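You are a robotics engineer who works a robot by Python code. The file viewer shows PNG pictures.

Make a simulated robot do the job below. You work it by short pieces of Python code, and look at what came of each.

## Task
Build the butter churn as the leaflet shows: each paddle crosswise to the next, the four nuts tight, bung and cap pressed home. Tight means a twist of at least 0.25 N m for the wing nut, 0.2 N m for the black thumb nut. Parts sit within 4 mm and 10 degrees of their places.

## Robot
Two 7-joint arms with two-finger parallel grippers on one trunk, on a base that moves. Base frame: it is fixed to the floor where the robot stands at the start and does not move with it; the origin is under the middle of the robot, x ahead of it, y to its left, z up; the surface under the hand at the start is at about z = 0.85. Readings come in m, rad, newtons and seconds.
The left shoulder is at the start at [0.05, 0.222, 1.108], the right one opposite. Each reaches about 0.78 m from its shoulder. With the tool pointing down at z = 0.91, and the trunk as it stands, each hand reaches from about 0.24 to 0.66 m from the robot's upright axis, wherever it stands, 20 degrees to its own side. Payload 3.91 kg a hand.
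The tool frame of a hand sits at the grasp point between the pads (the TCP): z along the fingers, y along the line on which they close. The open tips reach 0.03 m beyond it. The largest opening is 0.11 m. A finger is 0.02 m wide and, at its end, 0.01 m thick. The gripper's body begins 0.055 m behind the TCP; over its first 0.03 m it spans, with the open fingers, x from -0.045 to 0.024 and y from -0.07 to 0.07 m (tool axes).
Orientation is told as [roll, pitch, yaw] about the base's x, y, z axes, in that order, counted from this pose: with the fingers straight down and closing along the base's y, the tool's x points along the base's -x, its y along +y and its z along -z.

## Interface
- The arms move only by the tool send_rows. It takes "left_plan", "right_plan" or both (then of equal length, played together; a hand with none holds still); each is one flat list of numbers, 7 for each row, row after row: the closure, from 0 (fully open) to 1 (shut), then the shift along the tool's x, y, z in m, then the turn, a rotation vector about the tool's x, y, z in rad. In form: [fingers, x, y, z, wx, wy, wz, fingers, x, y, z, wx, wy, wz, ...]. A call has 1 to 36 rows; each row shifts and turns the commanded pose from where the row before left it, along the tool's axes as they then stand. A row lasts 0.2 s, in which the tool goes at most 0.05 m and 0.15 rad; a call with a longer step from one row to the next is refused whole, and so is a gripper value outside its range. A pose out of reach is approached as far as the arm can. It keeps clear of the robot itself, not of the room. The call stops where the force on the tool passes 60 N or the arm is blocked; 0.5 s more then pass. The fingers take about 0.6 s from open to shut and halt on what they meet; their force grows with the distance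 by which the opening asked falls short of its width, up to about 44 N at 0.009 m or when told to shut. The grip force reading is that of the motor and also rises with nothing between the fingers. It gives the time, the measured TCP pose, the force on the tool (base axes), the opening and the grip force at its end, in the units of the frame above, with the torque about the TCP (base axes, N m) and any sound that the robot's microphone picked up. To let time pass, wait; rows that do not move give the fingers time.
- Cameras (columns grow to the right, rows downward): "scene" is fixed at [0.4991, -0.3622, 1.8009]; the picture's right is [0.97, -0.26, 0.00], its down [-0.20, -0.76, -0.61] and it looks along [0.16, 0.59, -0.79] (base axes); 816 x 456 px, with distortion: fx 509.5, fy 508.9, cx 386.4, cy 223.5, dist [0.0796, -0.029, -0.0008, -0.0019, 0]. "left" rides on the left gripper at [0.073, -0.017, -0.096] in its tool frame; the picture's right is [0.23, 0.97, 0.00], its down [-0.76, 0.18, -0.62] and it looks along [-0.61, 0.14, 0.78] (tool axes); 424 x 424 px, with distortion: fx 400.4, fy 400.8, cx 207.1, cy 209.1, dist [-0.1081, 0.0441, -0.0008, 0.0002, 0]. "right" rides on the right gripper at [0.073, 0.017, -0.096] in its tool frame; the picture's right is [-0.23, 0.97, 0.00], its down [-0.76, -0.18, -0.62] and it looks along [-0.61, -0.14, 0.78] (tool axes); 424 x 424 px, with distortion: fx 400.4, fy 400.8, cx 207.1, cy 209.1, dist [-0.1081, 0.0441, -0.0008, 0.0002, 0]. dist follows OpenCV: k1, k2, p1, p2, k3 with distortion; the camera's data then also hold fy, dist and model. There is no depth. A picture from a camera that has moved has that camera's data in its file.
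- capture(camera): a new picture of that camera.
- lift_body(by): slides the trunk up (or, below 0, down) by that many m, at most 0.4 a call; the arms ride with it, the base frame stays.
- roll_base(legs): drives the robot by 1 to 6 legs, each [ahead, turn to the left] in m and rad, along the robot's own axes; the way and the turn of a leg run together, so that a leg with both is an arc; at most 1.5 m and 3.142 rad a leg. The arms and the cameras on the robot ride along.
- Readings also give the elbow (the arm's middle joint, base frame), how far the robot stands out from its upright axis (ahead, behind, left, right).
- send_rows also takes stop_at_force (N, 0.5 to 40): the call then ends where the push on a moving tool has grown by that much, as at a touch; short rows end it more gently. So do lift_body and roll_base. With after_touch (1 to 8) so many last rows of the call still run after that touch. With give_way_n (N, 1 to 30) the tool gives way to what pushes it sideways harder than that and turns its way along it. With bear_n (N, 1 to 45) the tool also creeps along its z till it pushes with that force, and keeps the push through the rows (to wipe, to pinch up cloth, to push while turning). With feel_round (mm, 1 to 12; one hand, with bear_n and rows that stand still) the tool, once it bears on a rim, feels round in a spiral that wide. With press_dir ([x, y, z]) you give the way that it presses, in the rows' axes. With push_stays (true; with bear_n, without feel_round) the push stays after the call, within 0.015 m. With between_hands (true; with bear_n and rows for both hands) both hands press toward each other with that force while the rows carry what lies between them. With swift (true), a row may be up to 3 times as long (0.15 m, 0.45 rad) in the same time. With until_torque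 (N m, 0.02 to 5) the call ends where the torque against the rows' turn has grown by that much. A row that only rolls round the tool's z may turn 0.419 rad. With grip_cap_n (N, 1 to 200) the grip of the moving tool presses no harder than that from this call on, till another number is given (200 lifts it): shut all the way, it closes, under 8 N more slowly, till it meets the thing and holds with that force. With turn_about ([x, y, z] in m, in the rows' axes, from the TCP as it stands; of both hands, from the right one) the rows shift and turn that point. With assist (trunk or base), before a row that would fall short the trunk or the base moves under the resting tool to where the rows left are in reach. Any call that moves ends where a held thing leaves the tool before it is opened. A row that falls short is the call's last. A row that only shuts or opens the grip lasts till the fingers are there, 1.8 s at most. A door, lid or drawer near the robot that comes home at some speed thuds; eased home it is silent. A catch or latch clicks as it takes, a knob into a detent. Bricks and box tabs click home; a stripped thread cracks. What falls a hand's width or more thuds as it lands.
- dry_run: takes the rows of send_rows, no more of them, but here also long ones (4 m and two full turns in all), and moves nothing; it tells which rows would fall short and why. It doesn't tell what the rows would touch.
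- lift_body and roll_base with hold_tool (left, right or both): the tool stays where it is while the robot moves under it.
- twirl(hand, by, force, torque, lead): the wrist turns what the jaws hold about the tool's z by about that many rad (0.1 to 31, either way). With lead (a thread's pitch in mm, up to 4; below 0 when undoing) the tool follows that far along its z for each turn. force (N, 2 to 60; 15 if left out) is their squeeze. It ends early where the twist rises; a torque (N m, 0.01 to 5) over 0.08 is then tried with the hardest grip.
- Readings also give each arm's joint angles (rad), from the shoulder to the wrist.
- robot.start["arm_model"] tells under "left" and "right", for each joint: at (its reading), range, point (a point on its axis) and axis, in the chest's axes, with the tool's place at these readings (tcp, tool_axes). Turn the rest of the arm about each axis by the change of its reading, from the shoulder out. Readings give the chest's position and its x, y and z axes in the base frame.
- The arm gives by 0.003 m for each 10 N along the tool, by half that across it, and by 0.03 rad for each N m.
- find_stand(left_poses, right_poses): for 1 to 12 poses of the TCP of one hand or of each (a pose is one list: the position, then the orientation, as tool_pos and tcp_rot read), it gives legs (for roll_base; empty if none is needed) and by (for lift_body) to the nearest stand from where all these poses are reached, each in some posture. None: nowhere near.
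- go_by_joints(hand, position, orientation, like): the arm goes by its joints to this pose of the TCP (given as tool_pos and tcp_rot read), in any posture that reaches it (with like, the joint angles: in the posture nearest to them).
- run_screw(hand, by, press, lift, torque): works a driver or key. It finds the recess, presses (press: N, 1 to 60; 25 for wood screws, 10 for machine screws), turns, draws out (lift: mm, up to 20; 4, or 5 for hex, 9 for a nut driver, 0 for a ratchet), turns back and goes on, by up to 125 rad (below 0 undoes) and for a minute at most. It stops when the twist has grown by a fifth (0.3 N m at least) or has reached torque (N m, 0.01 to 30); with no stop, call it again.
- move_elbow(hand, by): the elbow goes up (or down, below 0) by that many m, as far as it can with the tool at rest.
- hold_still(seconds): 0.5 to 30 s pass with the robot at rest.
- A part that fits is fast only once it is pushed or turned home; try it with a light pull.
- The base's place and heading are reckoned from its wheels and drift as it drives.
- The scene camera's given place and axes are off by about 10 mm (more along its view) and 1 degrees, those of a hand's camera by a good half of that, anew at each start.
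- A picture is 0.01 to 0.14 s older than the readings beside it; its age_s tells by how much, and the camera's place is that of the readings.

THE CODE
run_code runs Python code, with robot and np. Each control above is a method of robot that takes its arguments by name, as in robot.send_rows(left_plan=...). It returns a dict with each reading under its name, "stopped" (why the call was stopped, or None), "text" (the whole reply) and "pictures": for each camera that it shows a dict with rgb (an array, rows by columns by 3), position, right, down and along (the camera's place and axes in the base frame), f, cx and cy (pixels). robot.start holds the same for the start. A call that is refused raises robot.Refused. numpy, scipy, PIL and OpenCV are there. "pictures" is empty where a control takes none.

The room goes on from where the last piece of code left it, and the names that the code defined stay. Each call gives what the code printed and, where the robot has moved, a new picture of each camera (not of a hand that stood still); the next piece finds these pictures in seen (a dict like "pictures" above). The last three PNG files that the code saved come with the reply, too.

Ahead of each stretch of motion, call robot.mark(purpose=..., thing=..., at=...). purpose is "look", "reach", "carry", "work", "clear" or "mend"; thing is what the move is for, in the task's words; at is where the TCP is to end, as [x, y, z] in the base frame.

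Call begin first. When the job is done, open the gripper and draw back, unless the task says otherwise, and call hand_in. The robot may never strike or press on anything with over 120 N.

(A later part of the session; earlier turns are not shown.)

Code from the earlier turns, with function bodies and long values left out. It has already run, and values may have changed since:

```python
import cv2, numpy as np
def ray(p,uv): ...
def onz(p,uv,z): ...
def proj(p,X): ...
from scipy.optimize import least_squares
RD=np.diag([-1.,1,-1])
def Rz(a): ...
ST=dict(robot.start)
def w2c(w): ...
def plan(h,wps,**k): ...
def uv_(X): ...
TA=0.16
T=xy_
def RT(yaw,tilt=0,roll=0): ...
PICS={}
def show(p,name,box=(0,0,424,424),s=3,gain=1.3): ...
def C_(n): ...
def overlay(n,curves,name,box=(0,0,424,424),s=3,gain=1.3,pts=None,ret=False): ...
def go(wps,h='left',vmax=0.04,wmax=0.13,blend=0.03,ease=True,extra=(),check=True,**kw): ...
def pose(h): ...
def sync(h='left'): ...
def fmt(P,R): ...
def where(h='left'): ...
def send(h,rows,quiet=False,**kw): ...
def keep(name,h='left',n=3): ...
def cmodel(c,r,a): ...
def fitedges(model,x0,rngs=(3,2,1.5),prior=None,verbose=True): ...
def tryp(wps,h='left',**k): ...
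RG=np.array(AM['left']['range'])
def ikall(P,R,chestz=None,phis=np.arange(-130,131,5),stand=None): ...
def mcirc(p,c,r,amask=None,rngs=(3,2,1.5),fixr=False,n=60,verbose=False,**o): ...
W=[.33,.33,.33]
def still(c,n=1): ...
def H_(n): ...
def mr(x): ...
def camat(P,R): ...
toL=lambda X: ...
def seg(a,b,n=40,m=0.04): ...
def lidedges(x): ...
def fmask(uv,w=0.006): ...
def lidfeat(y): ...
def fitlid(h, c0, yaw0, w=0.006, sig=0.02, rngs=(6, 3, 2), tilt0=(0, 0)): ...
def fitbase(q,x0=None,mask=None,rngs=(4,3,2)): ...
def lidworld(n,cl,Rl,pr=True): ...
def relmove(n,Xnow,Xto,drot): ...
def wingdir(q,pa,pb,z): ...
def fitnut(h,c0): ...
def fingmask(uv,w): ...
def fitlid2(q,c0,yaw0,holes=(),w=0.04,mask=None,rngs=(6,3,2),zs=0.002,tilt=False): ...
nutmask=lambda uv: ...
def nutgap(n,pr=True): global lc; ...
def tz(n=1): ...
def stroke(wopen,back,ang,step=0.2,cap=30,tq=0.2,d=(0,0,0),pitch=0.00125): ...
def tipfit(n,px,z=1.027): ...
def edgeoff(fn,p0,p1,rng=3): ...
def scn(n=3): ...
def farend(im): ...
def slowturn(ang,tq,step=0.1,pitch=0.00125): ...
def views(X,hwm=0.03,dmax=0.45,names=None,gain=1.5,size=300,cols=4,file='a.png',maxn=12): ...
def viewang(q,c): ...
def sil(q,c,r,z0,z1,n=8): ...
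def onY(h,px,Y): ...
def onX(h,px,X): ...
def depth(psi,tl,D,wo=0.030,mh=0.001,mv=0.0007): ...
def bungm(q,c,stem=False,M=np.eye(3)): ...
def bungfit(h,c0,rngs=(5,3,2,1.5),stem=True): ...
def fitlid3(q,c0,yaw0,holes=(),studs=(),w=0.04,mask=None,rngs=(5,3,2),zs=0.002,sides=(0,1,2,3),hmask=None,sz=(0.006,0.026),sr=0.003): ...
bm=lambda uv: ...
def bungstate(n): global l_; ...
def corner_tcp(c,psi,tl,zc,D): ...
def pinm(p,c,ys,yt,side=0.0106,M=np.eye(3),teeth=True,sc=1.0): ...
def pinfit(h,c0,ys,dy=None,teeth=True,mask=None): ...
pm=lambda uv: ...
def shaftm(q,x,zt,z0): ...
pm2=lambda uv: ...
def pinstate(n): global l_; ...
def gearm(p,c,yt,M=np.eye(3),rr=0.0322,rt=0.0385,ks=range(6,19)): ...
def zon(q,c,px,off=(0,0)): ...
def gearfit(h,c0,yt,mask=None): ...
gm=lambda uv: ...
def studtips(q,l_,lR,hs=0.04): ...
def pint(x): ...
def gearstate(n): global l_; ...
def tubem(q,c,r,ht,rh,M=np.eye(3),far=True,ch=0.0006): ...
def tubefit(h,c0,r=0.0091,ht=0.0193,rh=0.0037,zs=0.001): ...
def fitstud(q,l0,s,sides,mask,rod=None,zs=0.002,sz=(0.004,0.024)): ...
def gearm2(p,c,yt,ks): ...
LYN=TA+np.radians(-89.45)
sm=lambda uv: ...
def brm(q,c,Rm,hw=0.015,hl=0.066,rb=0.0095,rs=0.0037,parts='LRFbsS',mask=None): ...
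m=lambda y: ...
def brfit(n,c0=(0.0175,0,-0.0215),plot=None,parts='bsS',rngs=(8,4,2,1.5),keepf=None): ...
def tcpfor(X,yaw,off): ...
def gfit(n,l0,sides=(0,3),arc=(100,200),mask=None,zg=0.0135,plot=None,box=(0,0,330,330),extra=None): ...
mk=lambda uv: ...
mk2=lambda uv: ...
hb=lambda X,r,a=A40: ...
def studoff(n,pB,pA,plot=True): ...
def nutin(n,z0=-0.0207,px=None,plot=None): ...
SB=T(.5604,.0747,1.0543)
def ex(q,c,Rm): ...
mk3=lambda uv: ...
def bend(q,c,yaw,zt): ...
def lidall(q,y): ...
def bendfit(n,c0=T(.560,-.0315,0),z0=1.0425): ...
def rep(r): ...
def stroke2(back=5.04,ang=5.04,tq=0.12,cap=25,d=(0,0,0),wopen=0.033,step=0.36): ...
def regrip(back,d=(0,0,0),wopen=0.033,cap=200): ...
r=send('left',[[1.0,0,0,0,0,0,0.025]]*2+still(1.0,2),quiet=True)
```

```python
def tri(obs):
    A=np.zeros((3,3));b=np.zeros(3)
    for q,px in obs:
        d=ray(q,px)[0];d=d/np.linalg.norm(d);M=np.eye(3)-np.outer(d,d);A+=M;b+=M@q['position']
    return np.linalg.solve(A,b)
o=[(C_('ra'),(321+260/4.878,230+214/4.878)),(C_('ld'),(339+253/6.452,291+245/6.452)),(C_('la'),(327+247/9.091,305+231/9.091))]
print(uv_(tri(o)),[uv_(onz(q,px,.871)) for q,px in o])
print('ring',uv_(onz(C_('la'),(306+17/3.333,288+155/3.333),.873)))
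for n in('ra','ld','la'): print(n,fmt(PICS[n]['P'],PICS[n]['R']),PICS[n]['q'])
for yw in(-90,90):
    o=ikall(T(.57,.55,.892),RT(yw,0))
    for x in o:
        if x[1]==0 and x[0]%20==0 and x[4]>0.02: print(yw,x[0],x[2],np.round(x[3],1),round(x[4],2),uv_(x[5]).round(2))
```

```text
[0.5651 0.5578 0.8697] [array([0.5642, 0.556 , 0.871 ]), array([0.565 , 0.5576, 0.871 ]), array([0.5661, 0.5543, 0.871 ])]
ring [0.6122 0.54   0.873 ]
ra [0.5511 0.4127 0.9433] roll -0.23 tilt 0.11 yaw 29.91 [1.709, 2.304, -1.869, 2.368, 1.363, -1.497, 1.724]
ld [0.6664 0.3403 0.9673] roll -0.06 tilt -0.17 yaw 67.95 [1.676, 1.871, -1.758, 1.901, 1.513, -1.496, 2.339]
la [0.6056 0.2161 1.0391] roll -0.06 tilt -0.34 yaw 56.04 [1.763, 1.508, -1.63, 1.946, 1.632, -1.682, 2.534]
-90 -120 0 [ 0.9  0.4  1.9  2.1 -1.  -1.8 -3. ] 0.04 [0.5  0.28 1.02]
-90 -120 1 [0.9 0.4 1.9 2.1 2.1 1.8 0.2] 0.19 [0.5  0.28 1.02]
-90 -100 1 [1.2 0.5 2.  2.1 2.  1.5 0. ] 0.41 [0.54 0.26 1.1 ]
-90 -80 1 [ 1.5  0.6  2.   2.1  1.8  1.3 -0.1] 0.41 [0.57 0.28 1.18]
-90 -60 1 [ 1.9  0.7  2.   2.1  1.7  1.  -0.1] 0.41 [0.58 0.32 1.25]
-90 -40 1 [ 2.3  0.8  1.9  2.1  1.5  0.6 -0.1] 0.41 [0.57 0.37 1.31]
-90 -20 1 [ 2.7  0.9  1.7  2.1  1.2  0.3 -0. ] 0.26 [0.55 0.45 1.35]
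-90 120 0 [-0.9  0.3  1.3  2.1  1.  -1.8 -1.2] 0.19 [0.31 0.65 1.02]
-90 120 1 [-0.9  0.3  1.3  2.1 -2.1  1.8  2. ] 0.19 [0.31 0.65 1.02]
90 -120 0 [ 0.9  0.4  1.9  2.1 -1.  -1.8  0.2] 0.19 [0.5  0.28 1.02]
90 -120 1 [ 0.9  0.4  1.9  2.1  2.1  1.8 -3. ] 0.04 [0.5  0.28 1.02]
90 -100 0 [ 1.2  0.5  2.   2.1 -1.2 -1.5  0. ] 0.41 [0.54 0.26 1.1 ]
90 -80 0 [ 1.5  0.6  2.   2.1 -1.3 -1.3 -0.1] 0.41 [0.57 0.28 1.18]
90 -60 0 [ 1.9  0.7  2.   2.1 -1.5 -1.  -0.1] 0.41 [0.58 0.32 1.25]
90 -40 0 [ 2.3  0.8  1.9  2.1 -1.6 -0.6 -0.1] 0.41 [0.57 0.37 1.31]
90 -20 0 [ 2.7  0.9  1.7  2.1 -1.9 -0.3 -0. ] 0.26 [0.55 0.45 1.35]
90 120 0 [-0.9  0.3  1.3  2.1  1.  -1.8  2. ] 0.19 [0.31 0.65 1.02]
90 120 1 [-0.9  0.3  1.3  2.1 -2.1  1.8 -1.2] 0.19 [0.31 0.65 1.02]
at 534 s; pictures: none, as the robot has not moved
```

```python
print(RG.round(2).tolist(),ST['chest position'],ST['chest axes'])
for yw in(-90,90):
    o=ikall(T(.565,.557,.892),RT(yw,0))
    for x in o:
        if x[1]==1 and x[2]==0 and x[0]%10==0 and x[0]>=20 and x[4]>0.0: print(yw,x[0],x[2],np.round(x[3],2),round(x[4],2),uv_(x[5]).round(2))
sync();P,R=pose('left');c=w2c(0.042)
N2=T(.565,.557,.892)
for yw,y1,y2,y3 in((-90,-170,-140,-110),(-70,-165,-130,-95)):
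    Rp=RT(yw,0)
    wps=[(P+[0,0,.04],R,w2c(0.036)),(T(.60,.03,1.145),RT(y1-10,0),c),(T(.63,.17,1.10),RT(y2-10,0),c),(T(.63,.38,1.01),RT(y3,0),c),(N2+[0,0,.08],Rp,c),(N2+[0,0,.025],Rp,c)]
    tryp(wps);tryp(wps+[(N2,Rp,c)])
```

```text
[[-1.15, 2.97], [-0.4, 2.57], [-2.57, 2.57], [0.03, 2.51], [-2.86, 2.86], [-2.01, 2.01], [-3.0, 3.0]] [0.0207, 0.362, 1.1952] [[0.5766, -0.817, -0.0001], [0.817, 0.5766, 0.0], [0.0001, -0.0001, 1.0]]
-90 20 0 [ 0.53  2.3  -1.84  2.1   1.9  -0.35 -0.99] 0.27 [0.47 0.6  1.35]
-90 30 0 [ 0.74  2.34 -1.9   2.1   1.74 -0.5  -0.9 ] 0.22 [0.44 0.63 1.33]
-90 40 0 [ 0.94  2.4  -1.95  2.1   1.63 -0.65 -0.87] 0.17 [0.42 0.65 1.31]
-90 50 0 [ 1.12  2.45 -1.98  2.1   1.54 -0.8  -0.87] 0.11 [0.39 0.68 1.28]
-90 60 0 [ 1.29  2.51 -1.99  2.1   1.47 -0.95 -0.88] 0.05 [0.37 0.69 1.25]
90 20 0 [ 0.53  2.3  -1.84  2.1   1.9  -0.35  2.15] 0.27 [0.47 0.6  1.35]
90 30 0 [ 0.74  2.34 -1.9   2.1   1.74 -0.5   2.24] 0.22 [0.44 0.63 1.33]
90 40 0 [ 0.94  2.4  -1.95  2.1   1.63 -0.65  2.27] 0.17 [0.42 0.65 1.31]
90 50 0 [ 1.12  2.45 -1.98  2.1   1.54 -0.8   2.28] 0.11 [0.39 0.68 1.28]
90 60 0 [ 1.29  2.51 -1.99  2.1   1.47 -0.95  2.26] 0.05 [0.37 0.69 1.25]
20 every row is in reach
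21 every row is in reach
22 every row is in reach
22 every row is in reach
at 534 s; pictures: scene
```

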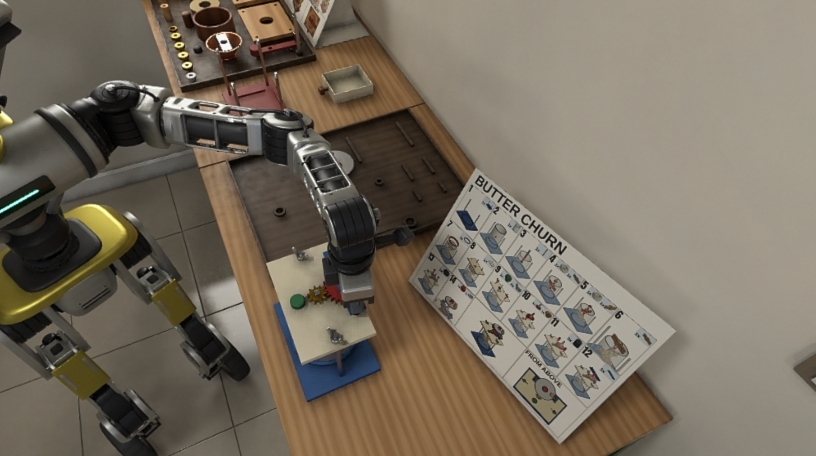

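```python
sp=robot.capture(camera='scene')['pictures']['scene']
show(sp,'a.png',box=(190,40,390,190),s=6,gain=1.3)
print([uv_(onz(sp,p,z)) for p,z in [((240,137),.85),((292,125),.85),((244,128),.86),((284,118),.86),((276,151.5),.871),((296,150),.873),((317,146),.875)]])
```

```text
[array([0.4991, 0.666 , 0.85  ]), array([0.6411, 0.6564, 0.85  ]), array([0.5172, 0.6848, 0.86  ]), array([0.6277, 0.6811, 0.86  ]), array([0.5677, 0.5519, 0.871 ]), array([0.6158, 0.5344, 0.873 ]), array([0.6696, 0.5245, 0.875 ])]
at 534 s; pictures: a.png
```

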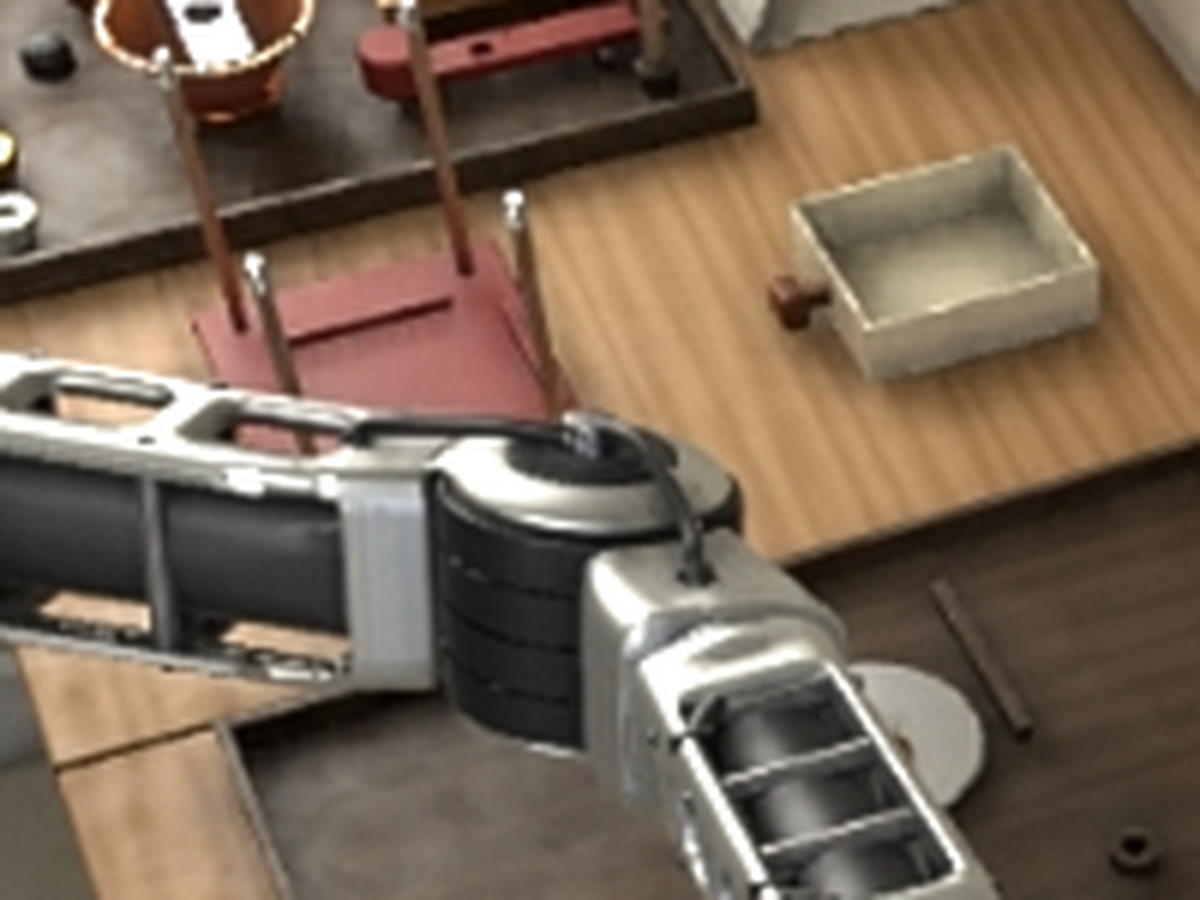

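```python
N2=T(.5655,.5555,.892);Rp=RT(82,0)
wps=[(P+[0,0,.035],RT(-175,0),w2c(0.036)),(T(.585,0.0,1.145),RT(-140,0),c),(T(.63,.15,1.11),RT(-80,0),c),(T(.64,.28,1.04),RT(-30,0),c),(T(.61,.44,1.0),RT(25,0),c),(N2+[0,0,.08],RT(68,0),c),(N2+[0,0,.028],Rp,c)]
rows=plan('left',wps,wmax=0.148,ease=False);print(len(rows))
ok=tryp(wps,wmax=0.148,ease=False)
if ok and len(rows)<=36:
    robot.mark(purpose='clear',thing='black thumb nut',at=(P+[0,0,.035]).tolist())
    send('left',still(w2c(0.036),1))
    robot.mark(purpose='reach',thing='second black thumb nut',at=N2.tolist())
    go(wps,wmax=0.148,ease=False)
    keep('ma');show(PICS['ma'],'a.png',s=2.5,gain=1.5)
```

```text
33
33 every row is in reach
t=534.6 left F [0.1 0.4 0. ] T [ 0.   -0.04  0.01] w 0.0362 gf 0.0 elb [0.55 0.25 1.19] q [1.504, 0.614, -1.183, 1.143, 1.367, -1.864, -1.773] chest z 1.1951 stopped: None
t=542.0 left F [-0.6 -0.9 -0.8] T [0.03 0.02 0.  ] w 0.0425 gf 0.1 elb [0.41 0.65 1.33] q [0.853, 2.438, -1.836, 2.115, 1.758, -0.675, 2.046] chest z 1.196 stopped: None
   cmd  [0.5655 0.5555 0.92  ] roll 0.00 tilt -0.00 yaw 82.00
   read [0.5738 0.5557 0.9205] roll 0.00 tilt -0.00 yaw 81.42
   cam  [0.5708 0.5541 0.9217] roll 0.05 tilt 0.13 yaw 81.54
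at 542 s; pictures: scene, left, a.png
```

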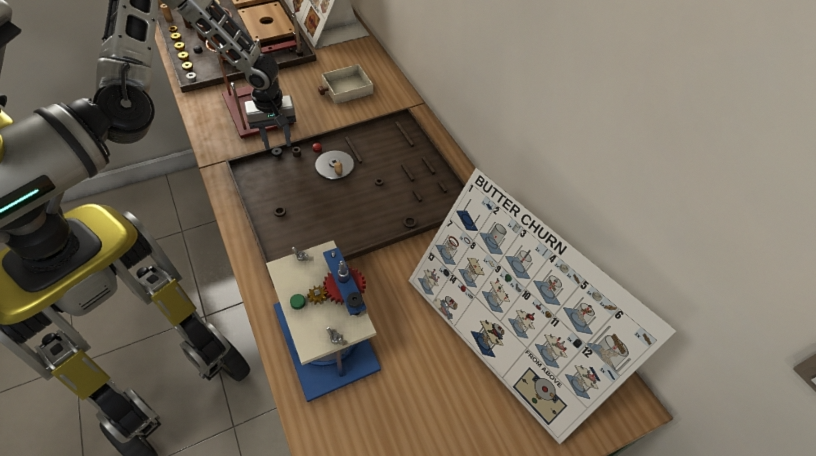

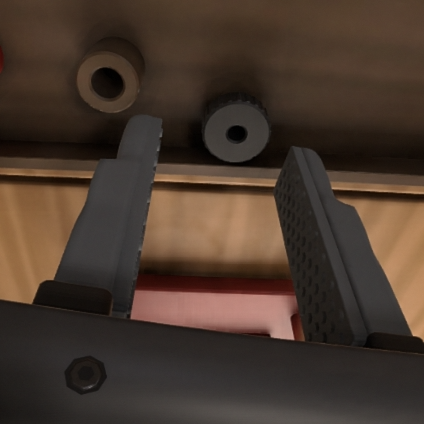

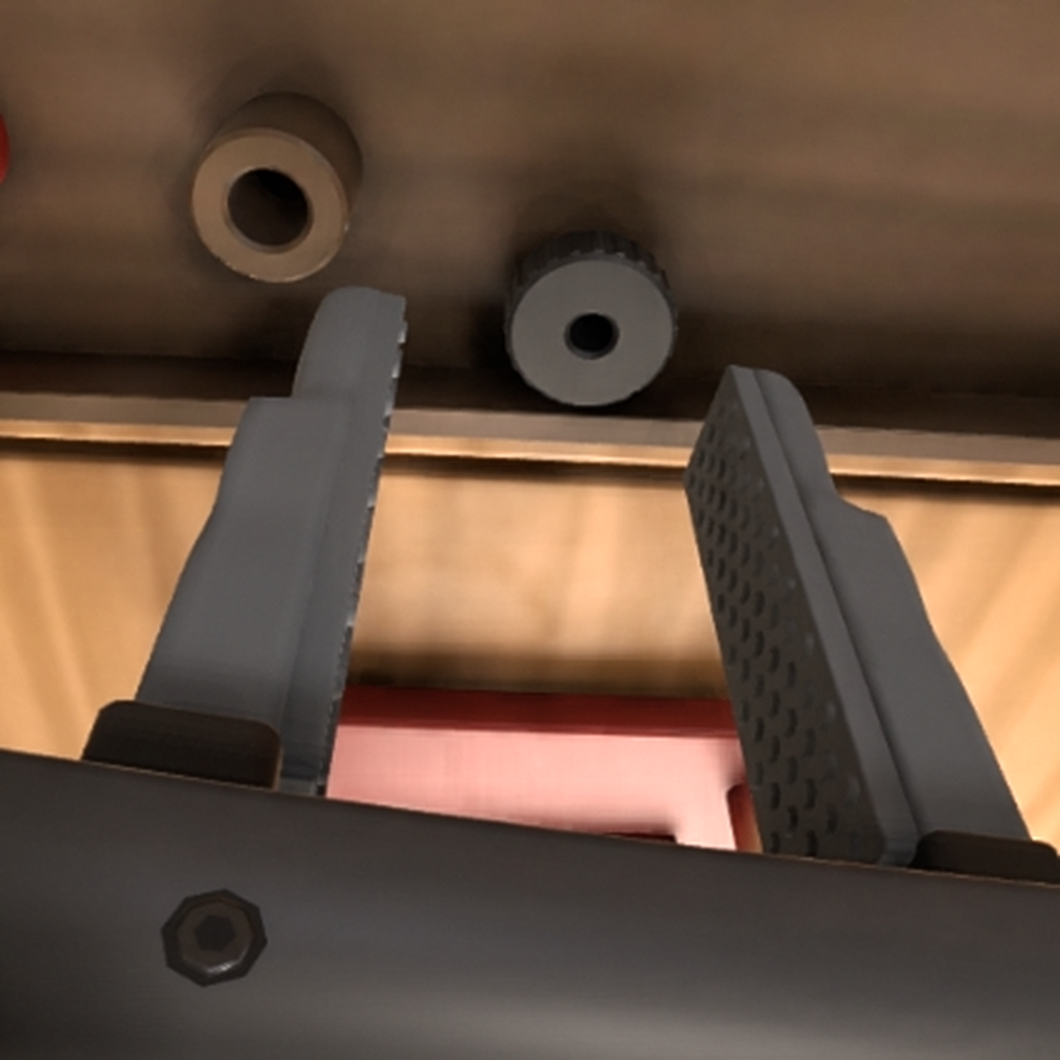

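```python
q=C_('ma')
for z in(.870,.872,.874):
    ch,rh,_=mcirc(q,onz(q,(236.6,134),z),0.0035,wts=W,pol=1,minG=1.5)
    co,ro,_=mcirc(q,ch,0.0128,wts=W,pol=-1,minG=1.0,rngs=(3,2,1.5))
    print(z,uv_(ch),round(rh,4),uv_(co),round(ro,4))
q1=C_('ka');ch1,_,_=mcirc(q1,onz(q1,(216.6,138.4),.872),0.0035,wts=W,pol=1,minG=1.5);print('nut1 ref',mcirc(q1,ch1,0.0128,wts=W,pol=-1,minG=1.0)[1])
print('rim',uv_(onz(q,(170,163),.872)),uv_(onz(q,(400,173),.872)),'ring',uv_(onz(q,(107.5,82.5),.877)),uv_(onz(q,(138,86),.877)),'tcp',uv_(q['tP']))
```

```text
0.87 [0.5639 0.5565 0.87  ] 0.0041 [0.5639 0.5564 0.87  ] 0.0126
0.872 [0.5641 0.5554 0.872 ] 0.004 [0.5641 0.5554 0.872 ] 0.0124
0.874 [0.5644 0.5544 0.874 ] 0.004 [0.5644 0.5543 0.874 ] 0.0122
nut1 ref 0.012745908220272273
rim [0.5891 0.5704 0.872 ] [0.4932 0.5674 0.872 ] ring [0.611  0.5363 0.877 ] [0.6006 0.5369 0.877 ] tcp [0.5708 0.5541 0.9217]
at 542 s; pictures: none, as the robot has not moved
```

```python
Pn,Rn=relmove('ma',q['tP'],T(.564,.5556,.8927),[0,0,np.radians(10)]);print(fmt(Pn,Rn))
go([(Pn+[0,0,0.014],Rn,w2c(0.037)),(Pn,Rn,w2c(0.036))],blend=0.005,ease=False,stop_at_force=5)
keep('mb');show(PICS['mb'],'a.png',s=2.5,gain=1.6)
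h=H_('mb');ch,rh,_=mcirc(h,[0,0,-0.0207],0.0128,wts=W,pol=-1,minG=1.0,rngs=(8,4,2,1.5));print(ch.round(4),rh)
```

```text
[0.5587 0.557  0.891 ] roll 0.00 tilt -0.00 yaw 92.00
t=543.6 left F [-0.4  0.2 -0.1] T [-0.04  0.01  0.01] w 0.0363 gf 0.0 elb [0.43 0.64 1.32] q [0.836, 2.363, -1.932, 2.098, 1.686, -0.56, 2.279] chest z 1.196 stopped: None
   cmd  [0.5587 0.557  0.891 ] roll 0.00 tilt -0.00 yaw 92.00
   read [0.5646 0.5592 0.891 ] roll 0.06 tilt -0.11 yaw 91.44
   cam  [0.563  0.5584 0.8904] roll -0.01 tilt -0.05 yaw 91.58
[-0.0021 -0.0017 -0.0207] 0.01245542558424172
at 544 s; pictures: scene, left, a.png
```

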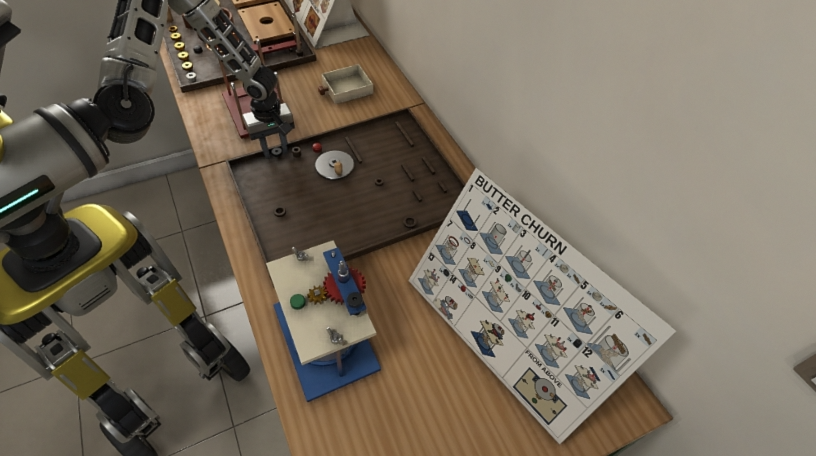

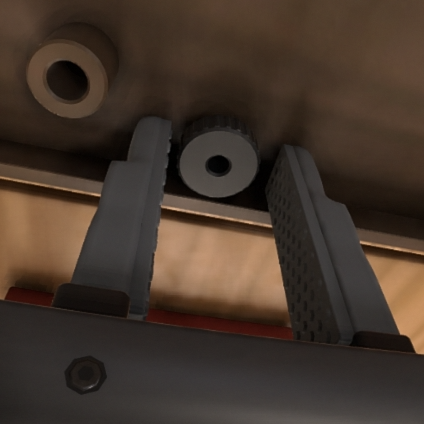

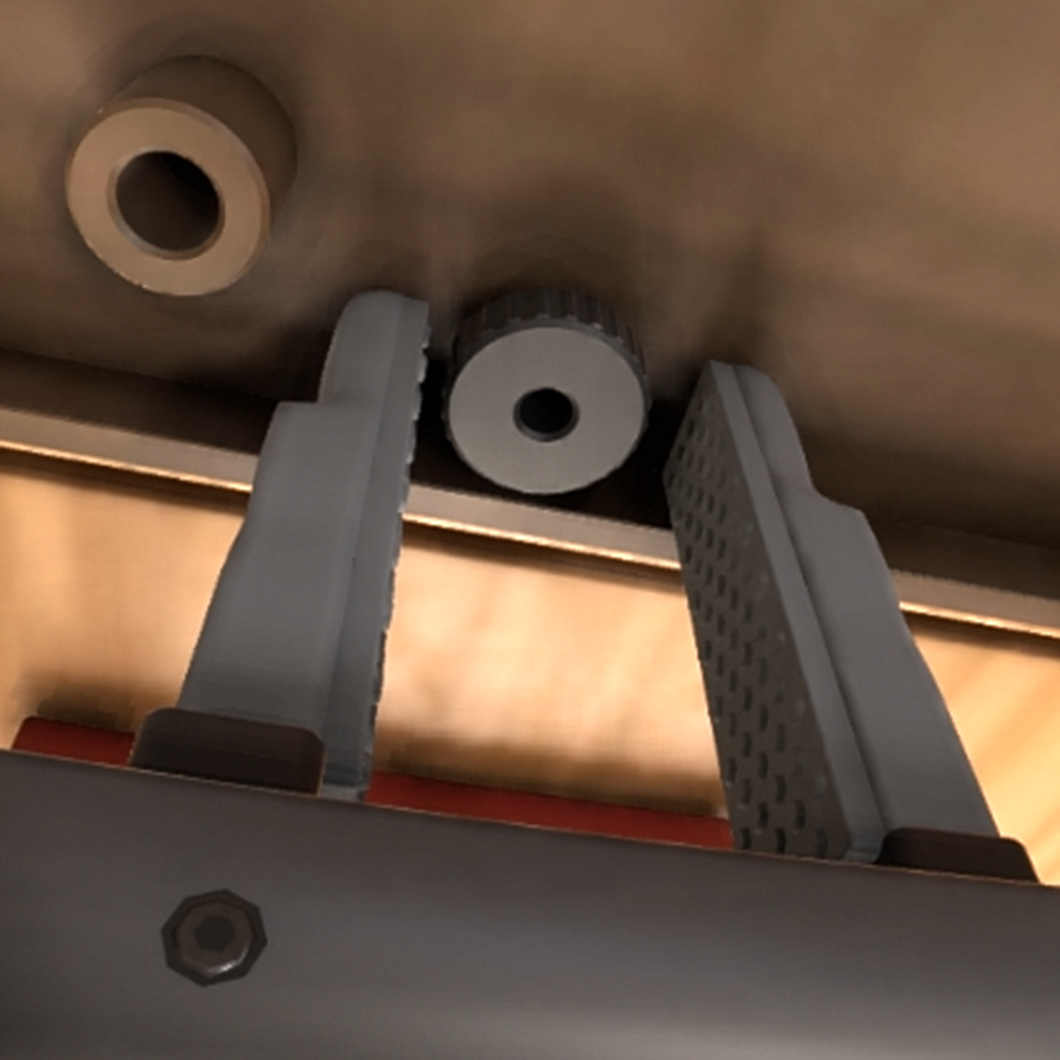

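```python
dl=RD@np.array([-0.0024,-0.0012,0])
send('left',[[w2c(0.032),*dl,0,0,0],[1.0,0,0,0,0,0,0]],grip_cap_n=30)
keep('mc');show(PICS['mc'],'a.png',s=2.5,gain=1.6);where()
def nutin2(n,z0=-0.0207):
    h=H_(n);ch,rh,_=mcirc(h,[0,0,z0],0.0125,wts=W,pol=-1,minG=1.0,rngs=(6,4,2,1.5),amask=lambda uv,a:np.abs(np.cos(np.radians(a)+TA))>0.45)
    c2,r2,_=mcirc(h,ch,0.004,wts=W,pol=1,minG=1.0,rngs=(3,2,1.5))
    print('face',ch.round(4),round(rh,5),'hole',c2.round(4),round(r2,4));return c2
NH=nutin2('mc')
```

```text
t=544.5 left F [-0.1  0.1  0.2] T [-0.01 -0.02 -0.02] w 0.0241 gf 27.2 elb [0.43 0.64 1.32] q [0.833, 2.36, -1.927, 2.1, 1.682, -0.56, 2.288] chest z 1.196 stopped: None
   cmd  [0.56   0.5546 0.891 ] roll 0.00 tilt -0.00 yaw 92.00
   read [0.5647 0.5574 0.8904] roll 0.06 tilt -0.11 yaw 91.44
   cam  [0.563  0.5558 0.8907] roll 0.02 tilt -0.10 yaw 91.65
face [-0.      0.0005 -0.0207] 0.01252 hole [-0.      0.0005 -0.0207] 0.0041
at 545 s; pictures: scene, left, a.png
```

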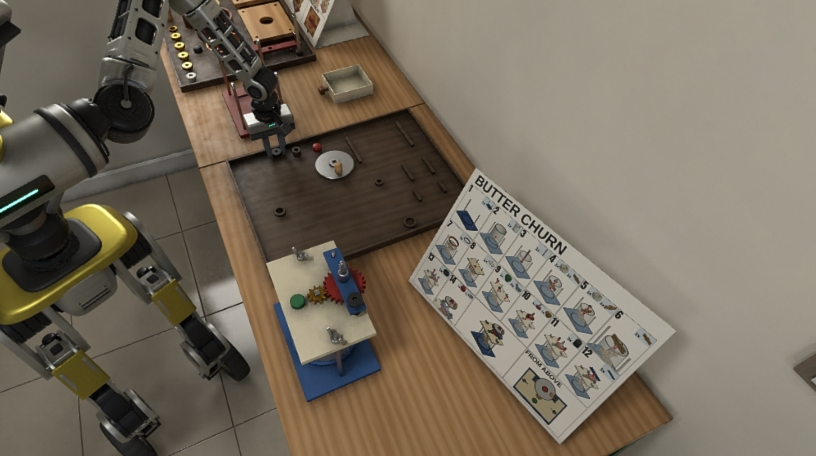

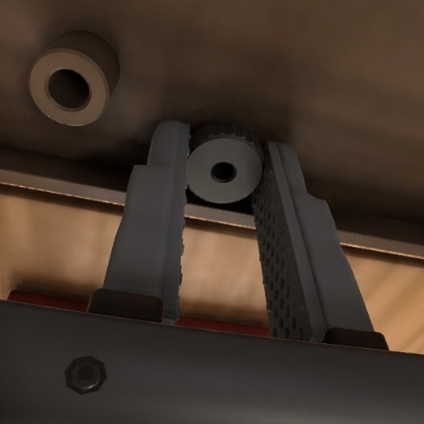

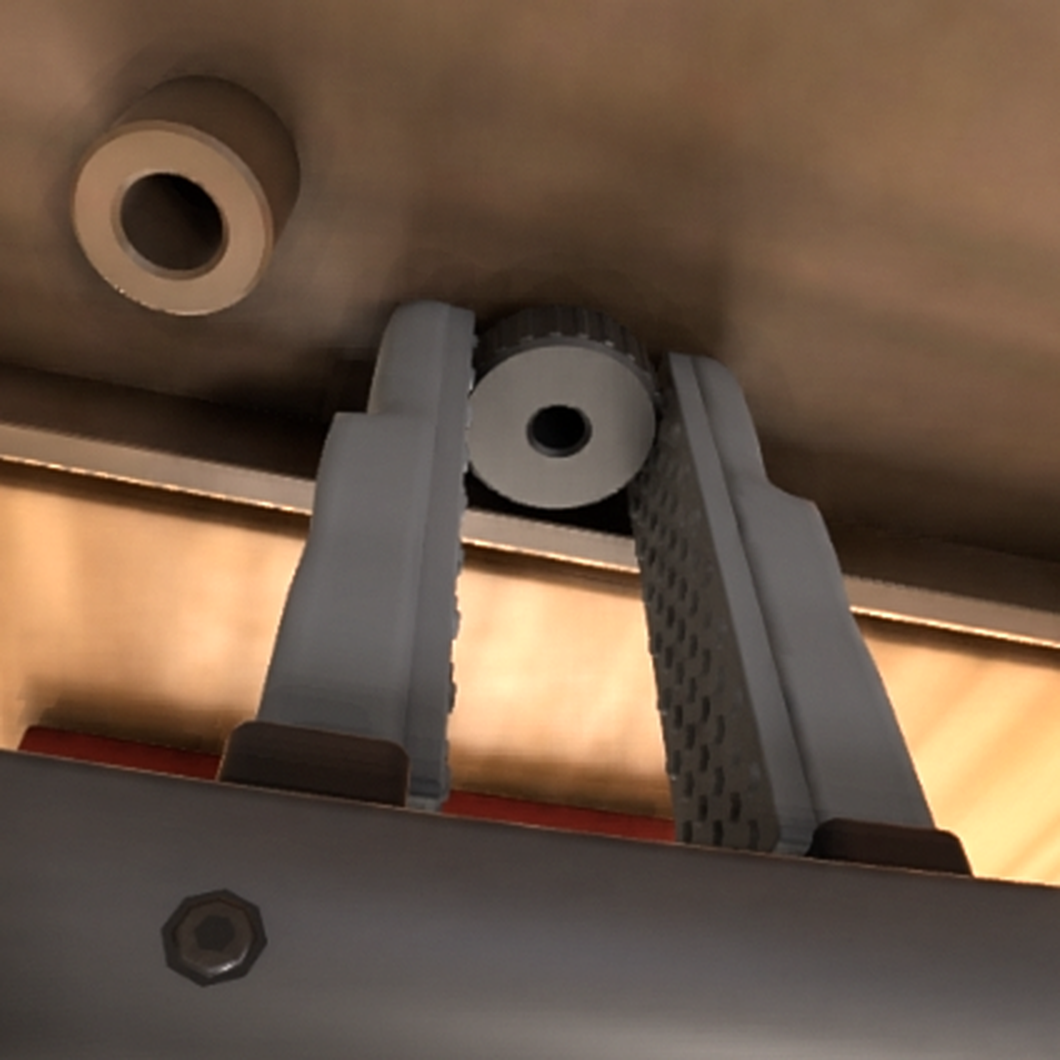

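```python
sync();P,R=pose('left');NB=np.array([0.0,0.0004,-0.0352])
Pt=tcpfor(SB+[0,0,0.009],50,NB)
wps=[(P+[0,0,.05],R,1.0),(T(.60,.46,.99),RT(82,0),1.0),(T(.62,.28,1.04),RT(68,0),1.0),(T(.585,.15,1.11),RT(56,0),1.0),(Pt+[0,0,.022],RT(50,0),1.0),(Pt,RT(50,0),1.0)]
if tryp(wps,blend=0.02):
    robot.mark(purpose='carry',thing='second black thumb nut',at=(Pt-[0,0,0.016]).tolist())
    go(wps,blend=0.02)
    keep('md');show(PICS['md'],'a.png',s=2.5,gain=1.3)
```

```text
17 every row is in reach
t=548.8 left F [-1.5 -0.1  0.5] T [ 0.01 -0.02  0.01] w 0.0241 gf 26.7 elb [0.55 0.36 1.35] q [-0.695, 2.382, 0.586, 1.593, 2.176, -1.319, 2.435] chest z 1.1893 stopped: None
   cmd  [0.5607 0.0744 1.0985] roll 0.00 tilt -0.00 yaw 50.00
   read [0.5649 0.0732 1.0979] roll 0.06 tilt 0.29 yaw 49.90
   cam  [0.5618 0.0733 1.0979] roll 0.15 tilt 0.37 yaw 49.96
at 549 s; pictures: scene, left, a.png
```

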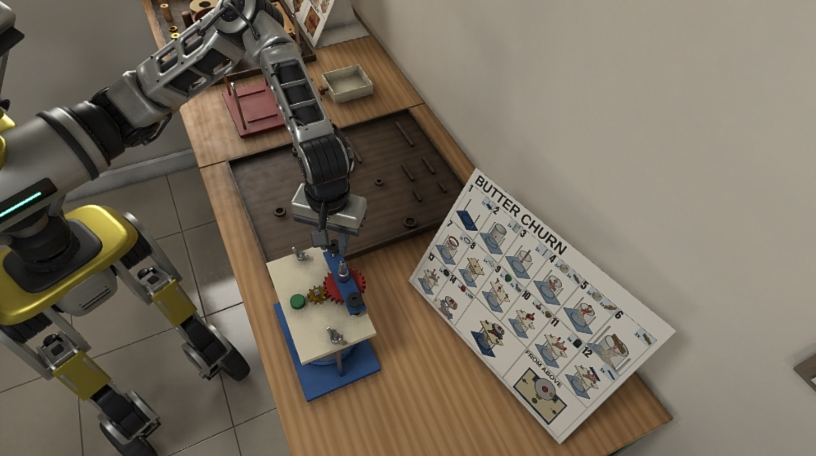

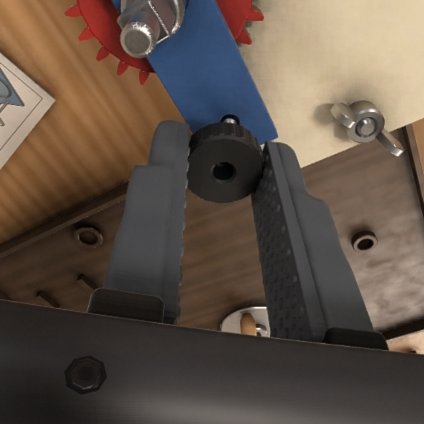

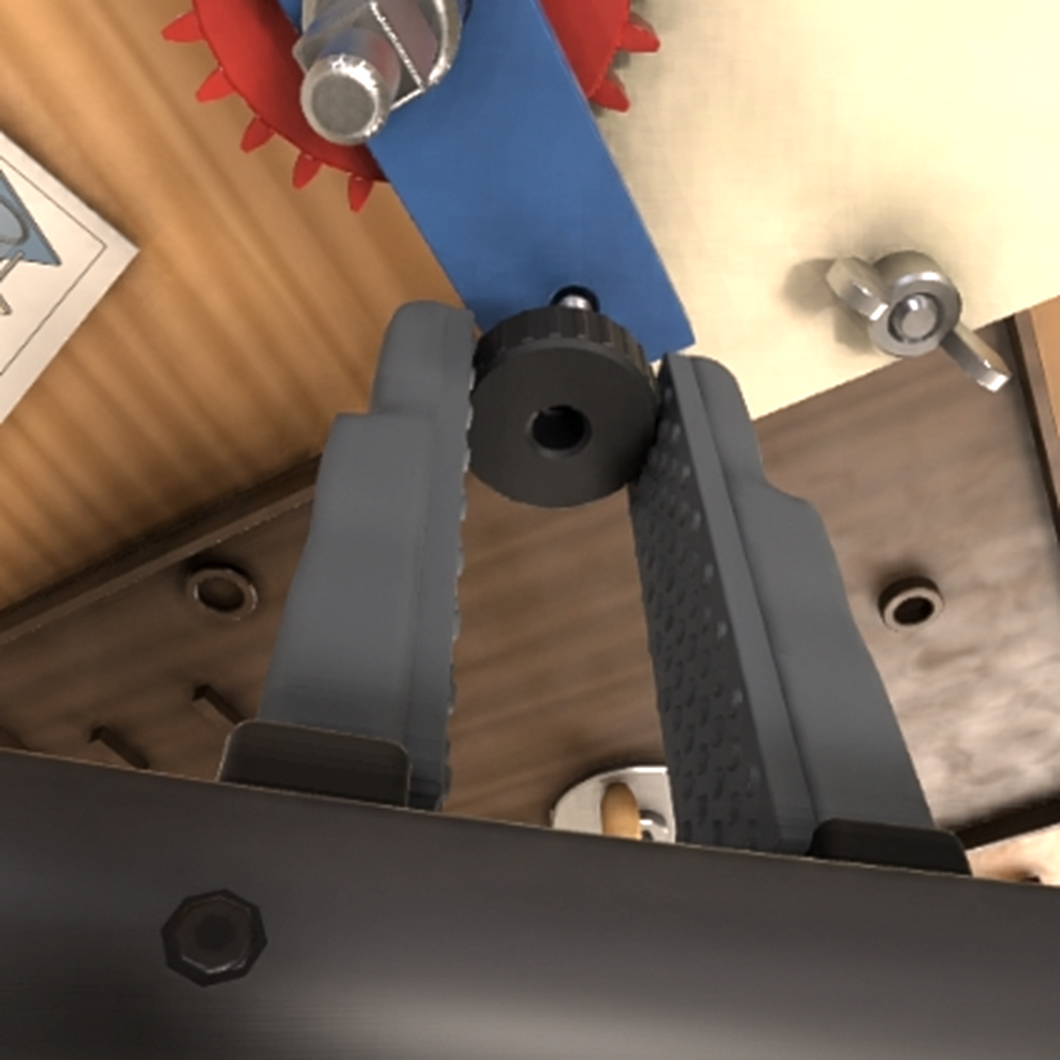

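```python
def bendB(q,c,yaw,zt):
    Rm=Rz(yaw);f=lambda X,Tn,o:(q,X@Rm.T+[c[0],c[1],zt],Tn@Rm.T,o)
    return [f(*seg([-.0147,-.014,0],[-.0147,-.008,0],8),dict(minG=3)),f(*seg([-.013,-.015,0],[.04,-.015,0],40),dict(minG=3)),f(*seg([.008,.015,0],[.032,.015,0],20),dict(minG=2)),f(*cmodel([0,0,0],.0039,np.radians(np.linspace(-115,25,16))),dict(wts=W,pol=1,minG=1.5))]
def fitB(n,plot=None,nf=4):
    q=C_(n)
    for free in(0,1):
        y,pts=fitedges(lambda y:bendB(q,y,y[2]*10,y[3])[:nf],[*T(.5605,.0745,0)[:2],LYN/10,1.0425],rngs=(8,4,2,1.5),verbose=False,prior=None if free else (lambda y:np.r_[(y[3]-1.0425)/1e-5]));print(n,'hole',uv_([y[0],y[1],y[3]]),np.degrees(y[2]*10-TA).round(2))
    print('   nut axis',uv_(q['tP']+q['tR']@RD@NB))
    if plot: overlay(n,[X for _,X,_,_ in bendB(q,y,y[2]*10,y[3])],plot,box=(140,0,300,170),s=6,gain=1.2,pts=pts)
    return y
y=fitB('md','a.png');q=C_('md')
print('stud sides',uv_(onz(q,(223.5,121.5),1.045)),uv_(onz(q,(237,122.5),1.045)),'axle tip',uv_(onz(q,(137,41),1.0945)))
NH=nutin('md')
```

```text
md hole [0.558  0.0753 1.0425] -89.19
md hole [0.5579 0.0746 1.0441] -89.83
   nut axis [0.5616 0.0738 1.0627]
stud sides [0.5595 0.0726 1.045 ] [0.5551 0.0753 1.045 ] axle tip [0.5588 0.023  1.0945]
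nut hole at assumed z [-0.0006  0.0003 -0.0207] r 0.0034  on Y=0: [-0.0013  0.0001 -0.0195]
at 549 s; pictures: a.png
```

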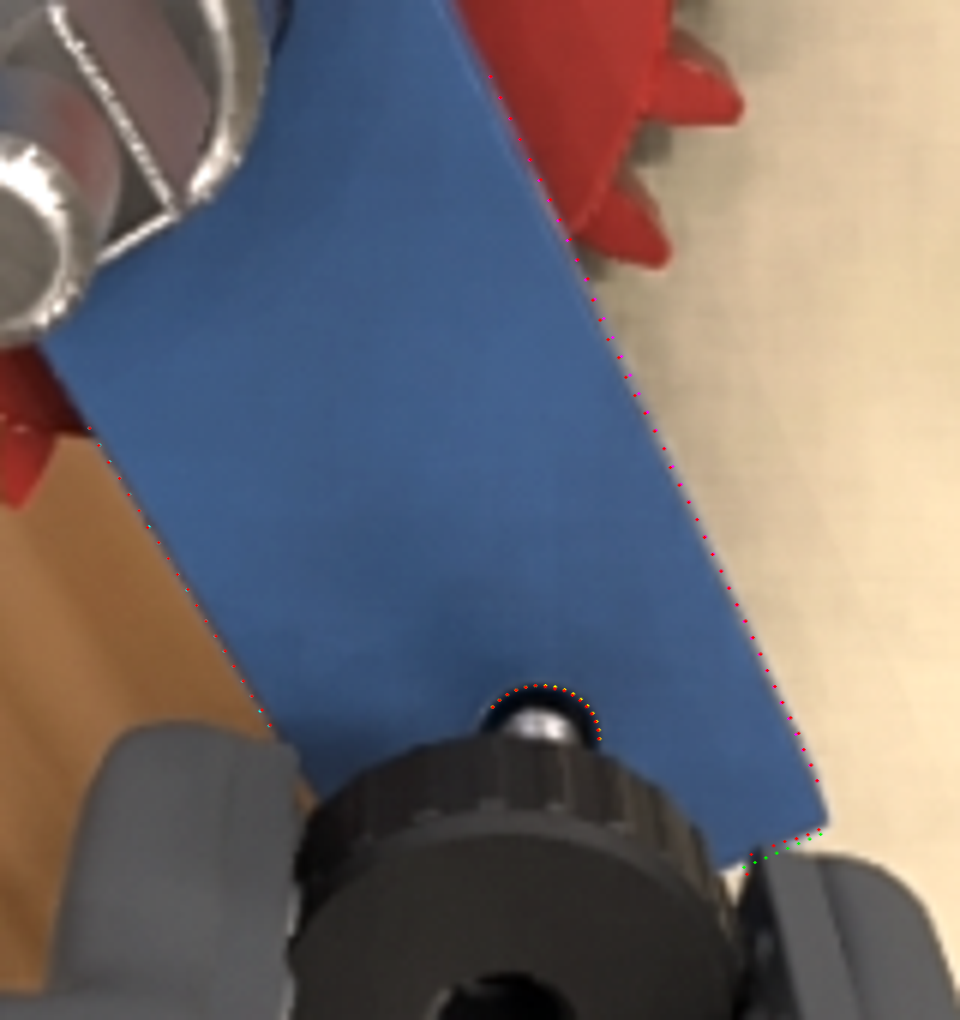

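```python
NB=np.array([-0.0004,0.0004,-0.0352])
P,R=pose('left');d=T(-0.0033,0.0018,0)
go([(P+d-[0,0,0.004],R,1.0,0.002),(P+d-[0,0,0.02],R,1.0,0.002)],blend=0.001,ease=False,stop_at_force=3)
keep('me');show(PICS['me'],'a.png',s=2.5,gain=1.3);y=fitB('me',nf=3)
```

```text
t=550.8 left F [0.6 0.6 0.7] T [ 0.01 -0.01  0.02] w 0.0241 gf 26.9 elb [0.54 0.35 1.35] q [-0.7, 2.379, 0.578, 1.627, 2.164, -1.29, 2.457] chest z 1.1893 stopped: stopped in row 8 (left hand): the force on the tool changed by as much as was asked; the commanded pose now lies on the row's line, as far along as the tool got
    stopped in row 8 (left hand): the force on the tool changed by as much as was asked; the commanded pose now lies on the row's line, as far along as the tool got
   cmd  [0.5588 0.0743 1.0886] roll 0.10 tilt 0.25 yaw 50.00
   read [0.5599 0.0745 1.0884] roll 0.11 tilt 0.23 yaw 50.02
   cam  [0.5577 0.074  1.0888] roll 0.09 tilt 0.27 yaw 49.99
me hole [0.5587 0.0736 1.0425] -88.14
me hole [0.5581 0.0752 1.0465] -89.67
   nut axis [0.5572 0.0741 1.0536]
at 551 s; pictures: scene, left, a.png
```

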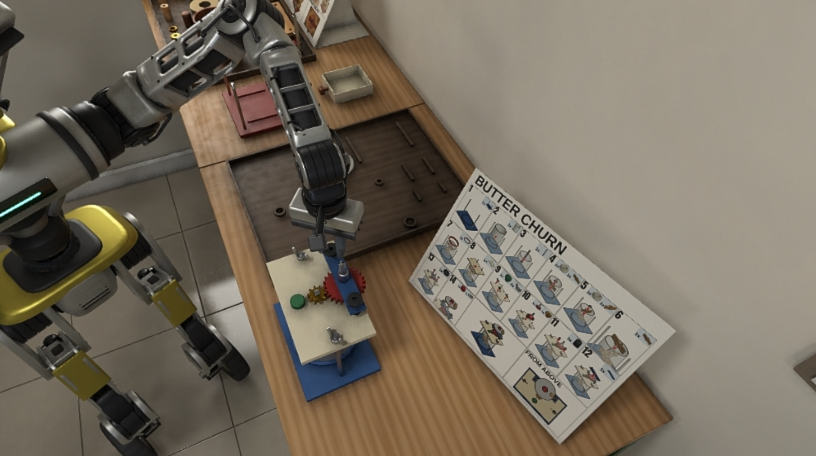

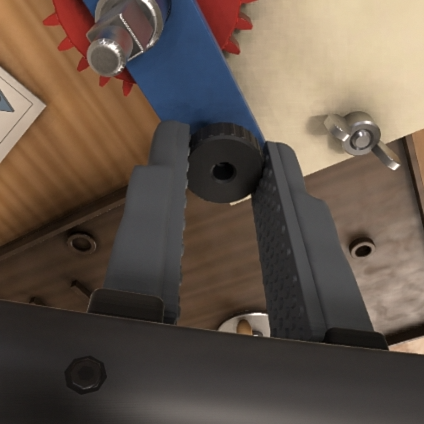

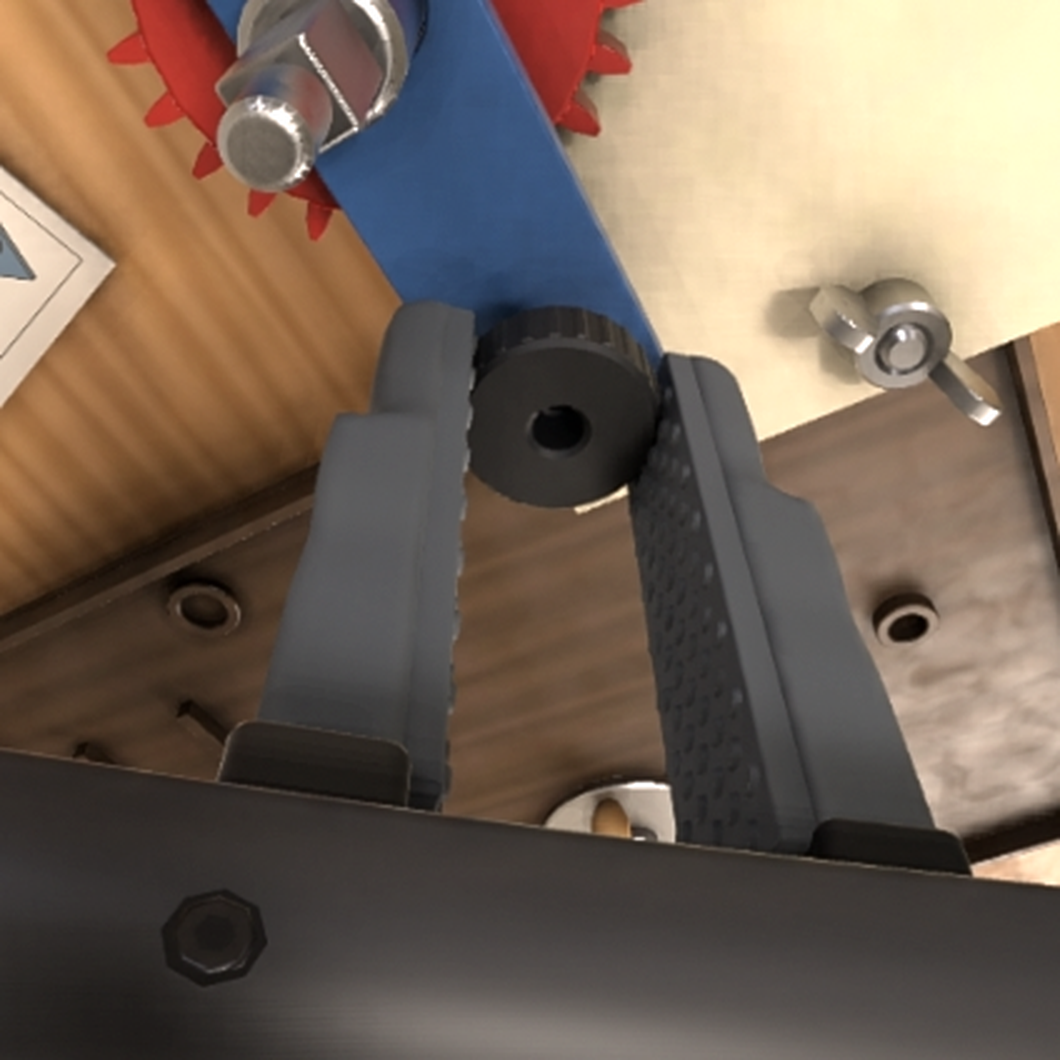

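```python
def marks(n,pa,pr):
    q=C_(n);ca,ra,_=mcirc(q,onz(q,pa,1.0945),0.0028,wts=W,pol=1,minG=1.0);cr,rr,_=mcirc(q,onz(q,pr,1.027),0.002,minG=1.0)
    print(n,'axle',uv_(ca),round(ra,5),'rod',uv_(cr),round(rr,5));return ca,cr,proj(q,ca),proj(q,cr)
a0,r0,_,_=marks('md',(137,41),(366.5,128));_,_,pa,pr=marks('me',(104.5,58.5),(361,140))
q=C_('me');s=least_squares(lambda t:np.r_[proj(q,a0+t)-pa,proj(q,r0+t)-pr],[0,0,0],x_scale=1e-3);print(uv_(s.x),s.fun.round(2))
print('stud',uv_(T(.558,.0755,1.0543)+s.x),'nut',uv_(q['tP']+q['tR']@RD@NB))
```

```text
md axle [0.559  0.023  1.0945] 0.00273 rod [0.5071 0.1127 1.027 ] 0.00296
me axle [0.5602 0.0221 1.0945] 0.00284 rod [0.5078 0.1121 1.027 ] 0.00298
[ 0.0009 -0.0011  0.0009] [ 0.04 -0.13 -0.09  0.27]
stud [0.5589 0.0744 1.0552] nut [0.5572 0.0741 1.0536]
at 551 s; pictures: none, as the robot has not moved
```

```python
P,R=pose('left');dl=R.T@T(0.00035,0.00006,0)
r=send('left',[[1.0,dl[0],dl[1],0,0,0,0]]*4+still(1.0,5),bear_n=4,give_way_n=2,quiet=True);rep(r);where()
keep('mf');show(PICS['mf'],'a.png',s=2.5,gain=1.3);NH=nutin('mf')
```

```text
t=552.9 P [0.5621 0.0766 1.0839] yaw 50.0 tilt 0.23 F [ 0.  -1.  -0.1] T [-0.0213 -0.0067 -0.01  ] w 0.0241 q [-0.703, 2.374, 0.572, 1.63, 2.157, -1.281, 2.456] None
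[]
   cmd  [0.561  0.0764 1.0836] roll 0.03 tilt 0.27 yaw 49.99
   read [0.5621 0.0766 1.0839] roll 0.00 tilt 0.23 yaw 50.02
   cam  [0.5598 0.0762 1.0833] roll 0.06 tilt 0.31 yaw 49.96
nut hole at assumed z [-0.0006  0.0003 -0.0207] r 0.0034  on Y=0: [-0.0013  0.0001 -0.0195]
at 553 s; pictures: scene, left, a.png
```

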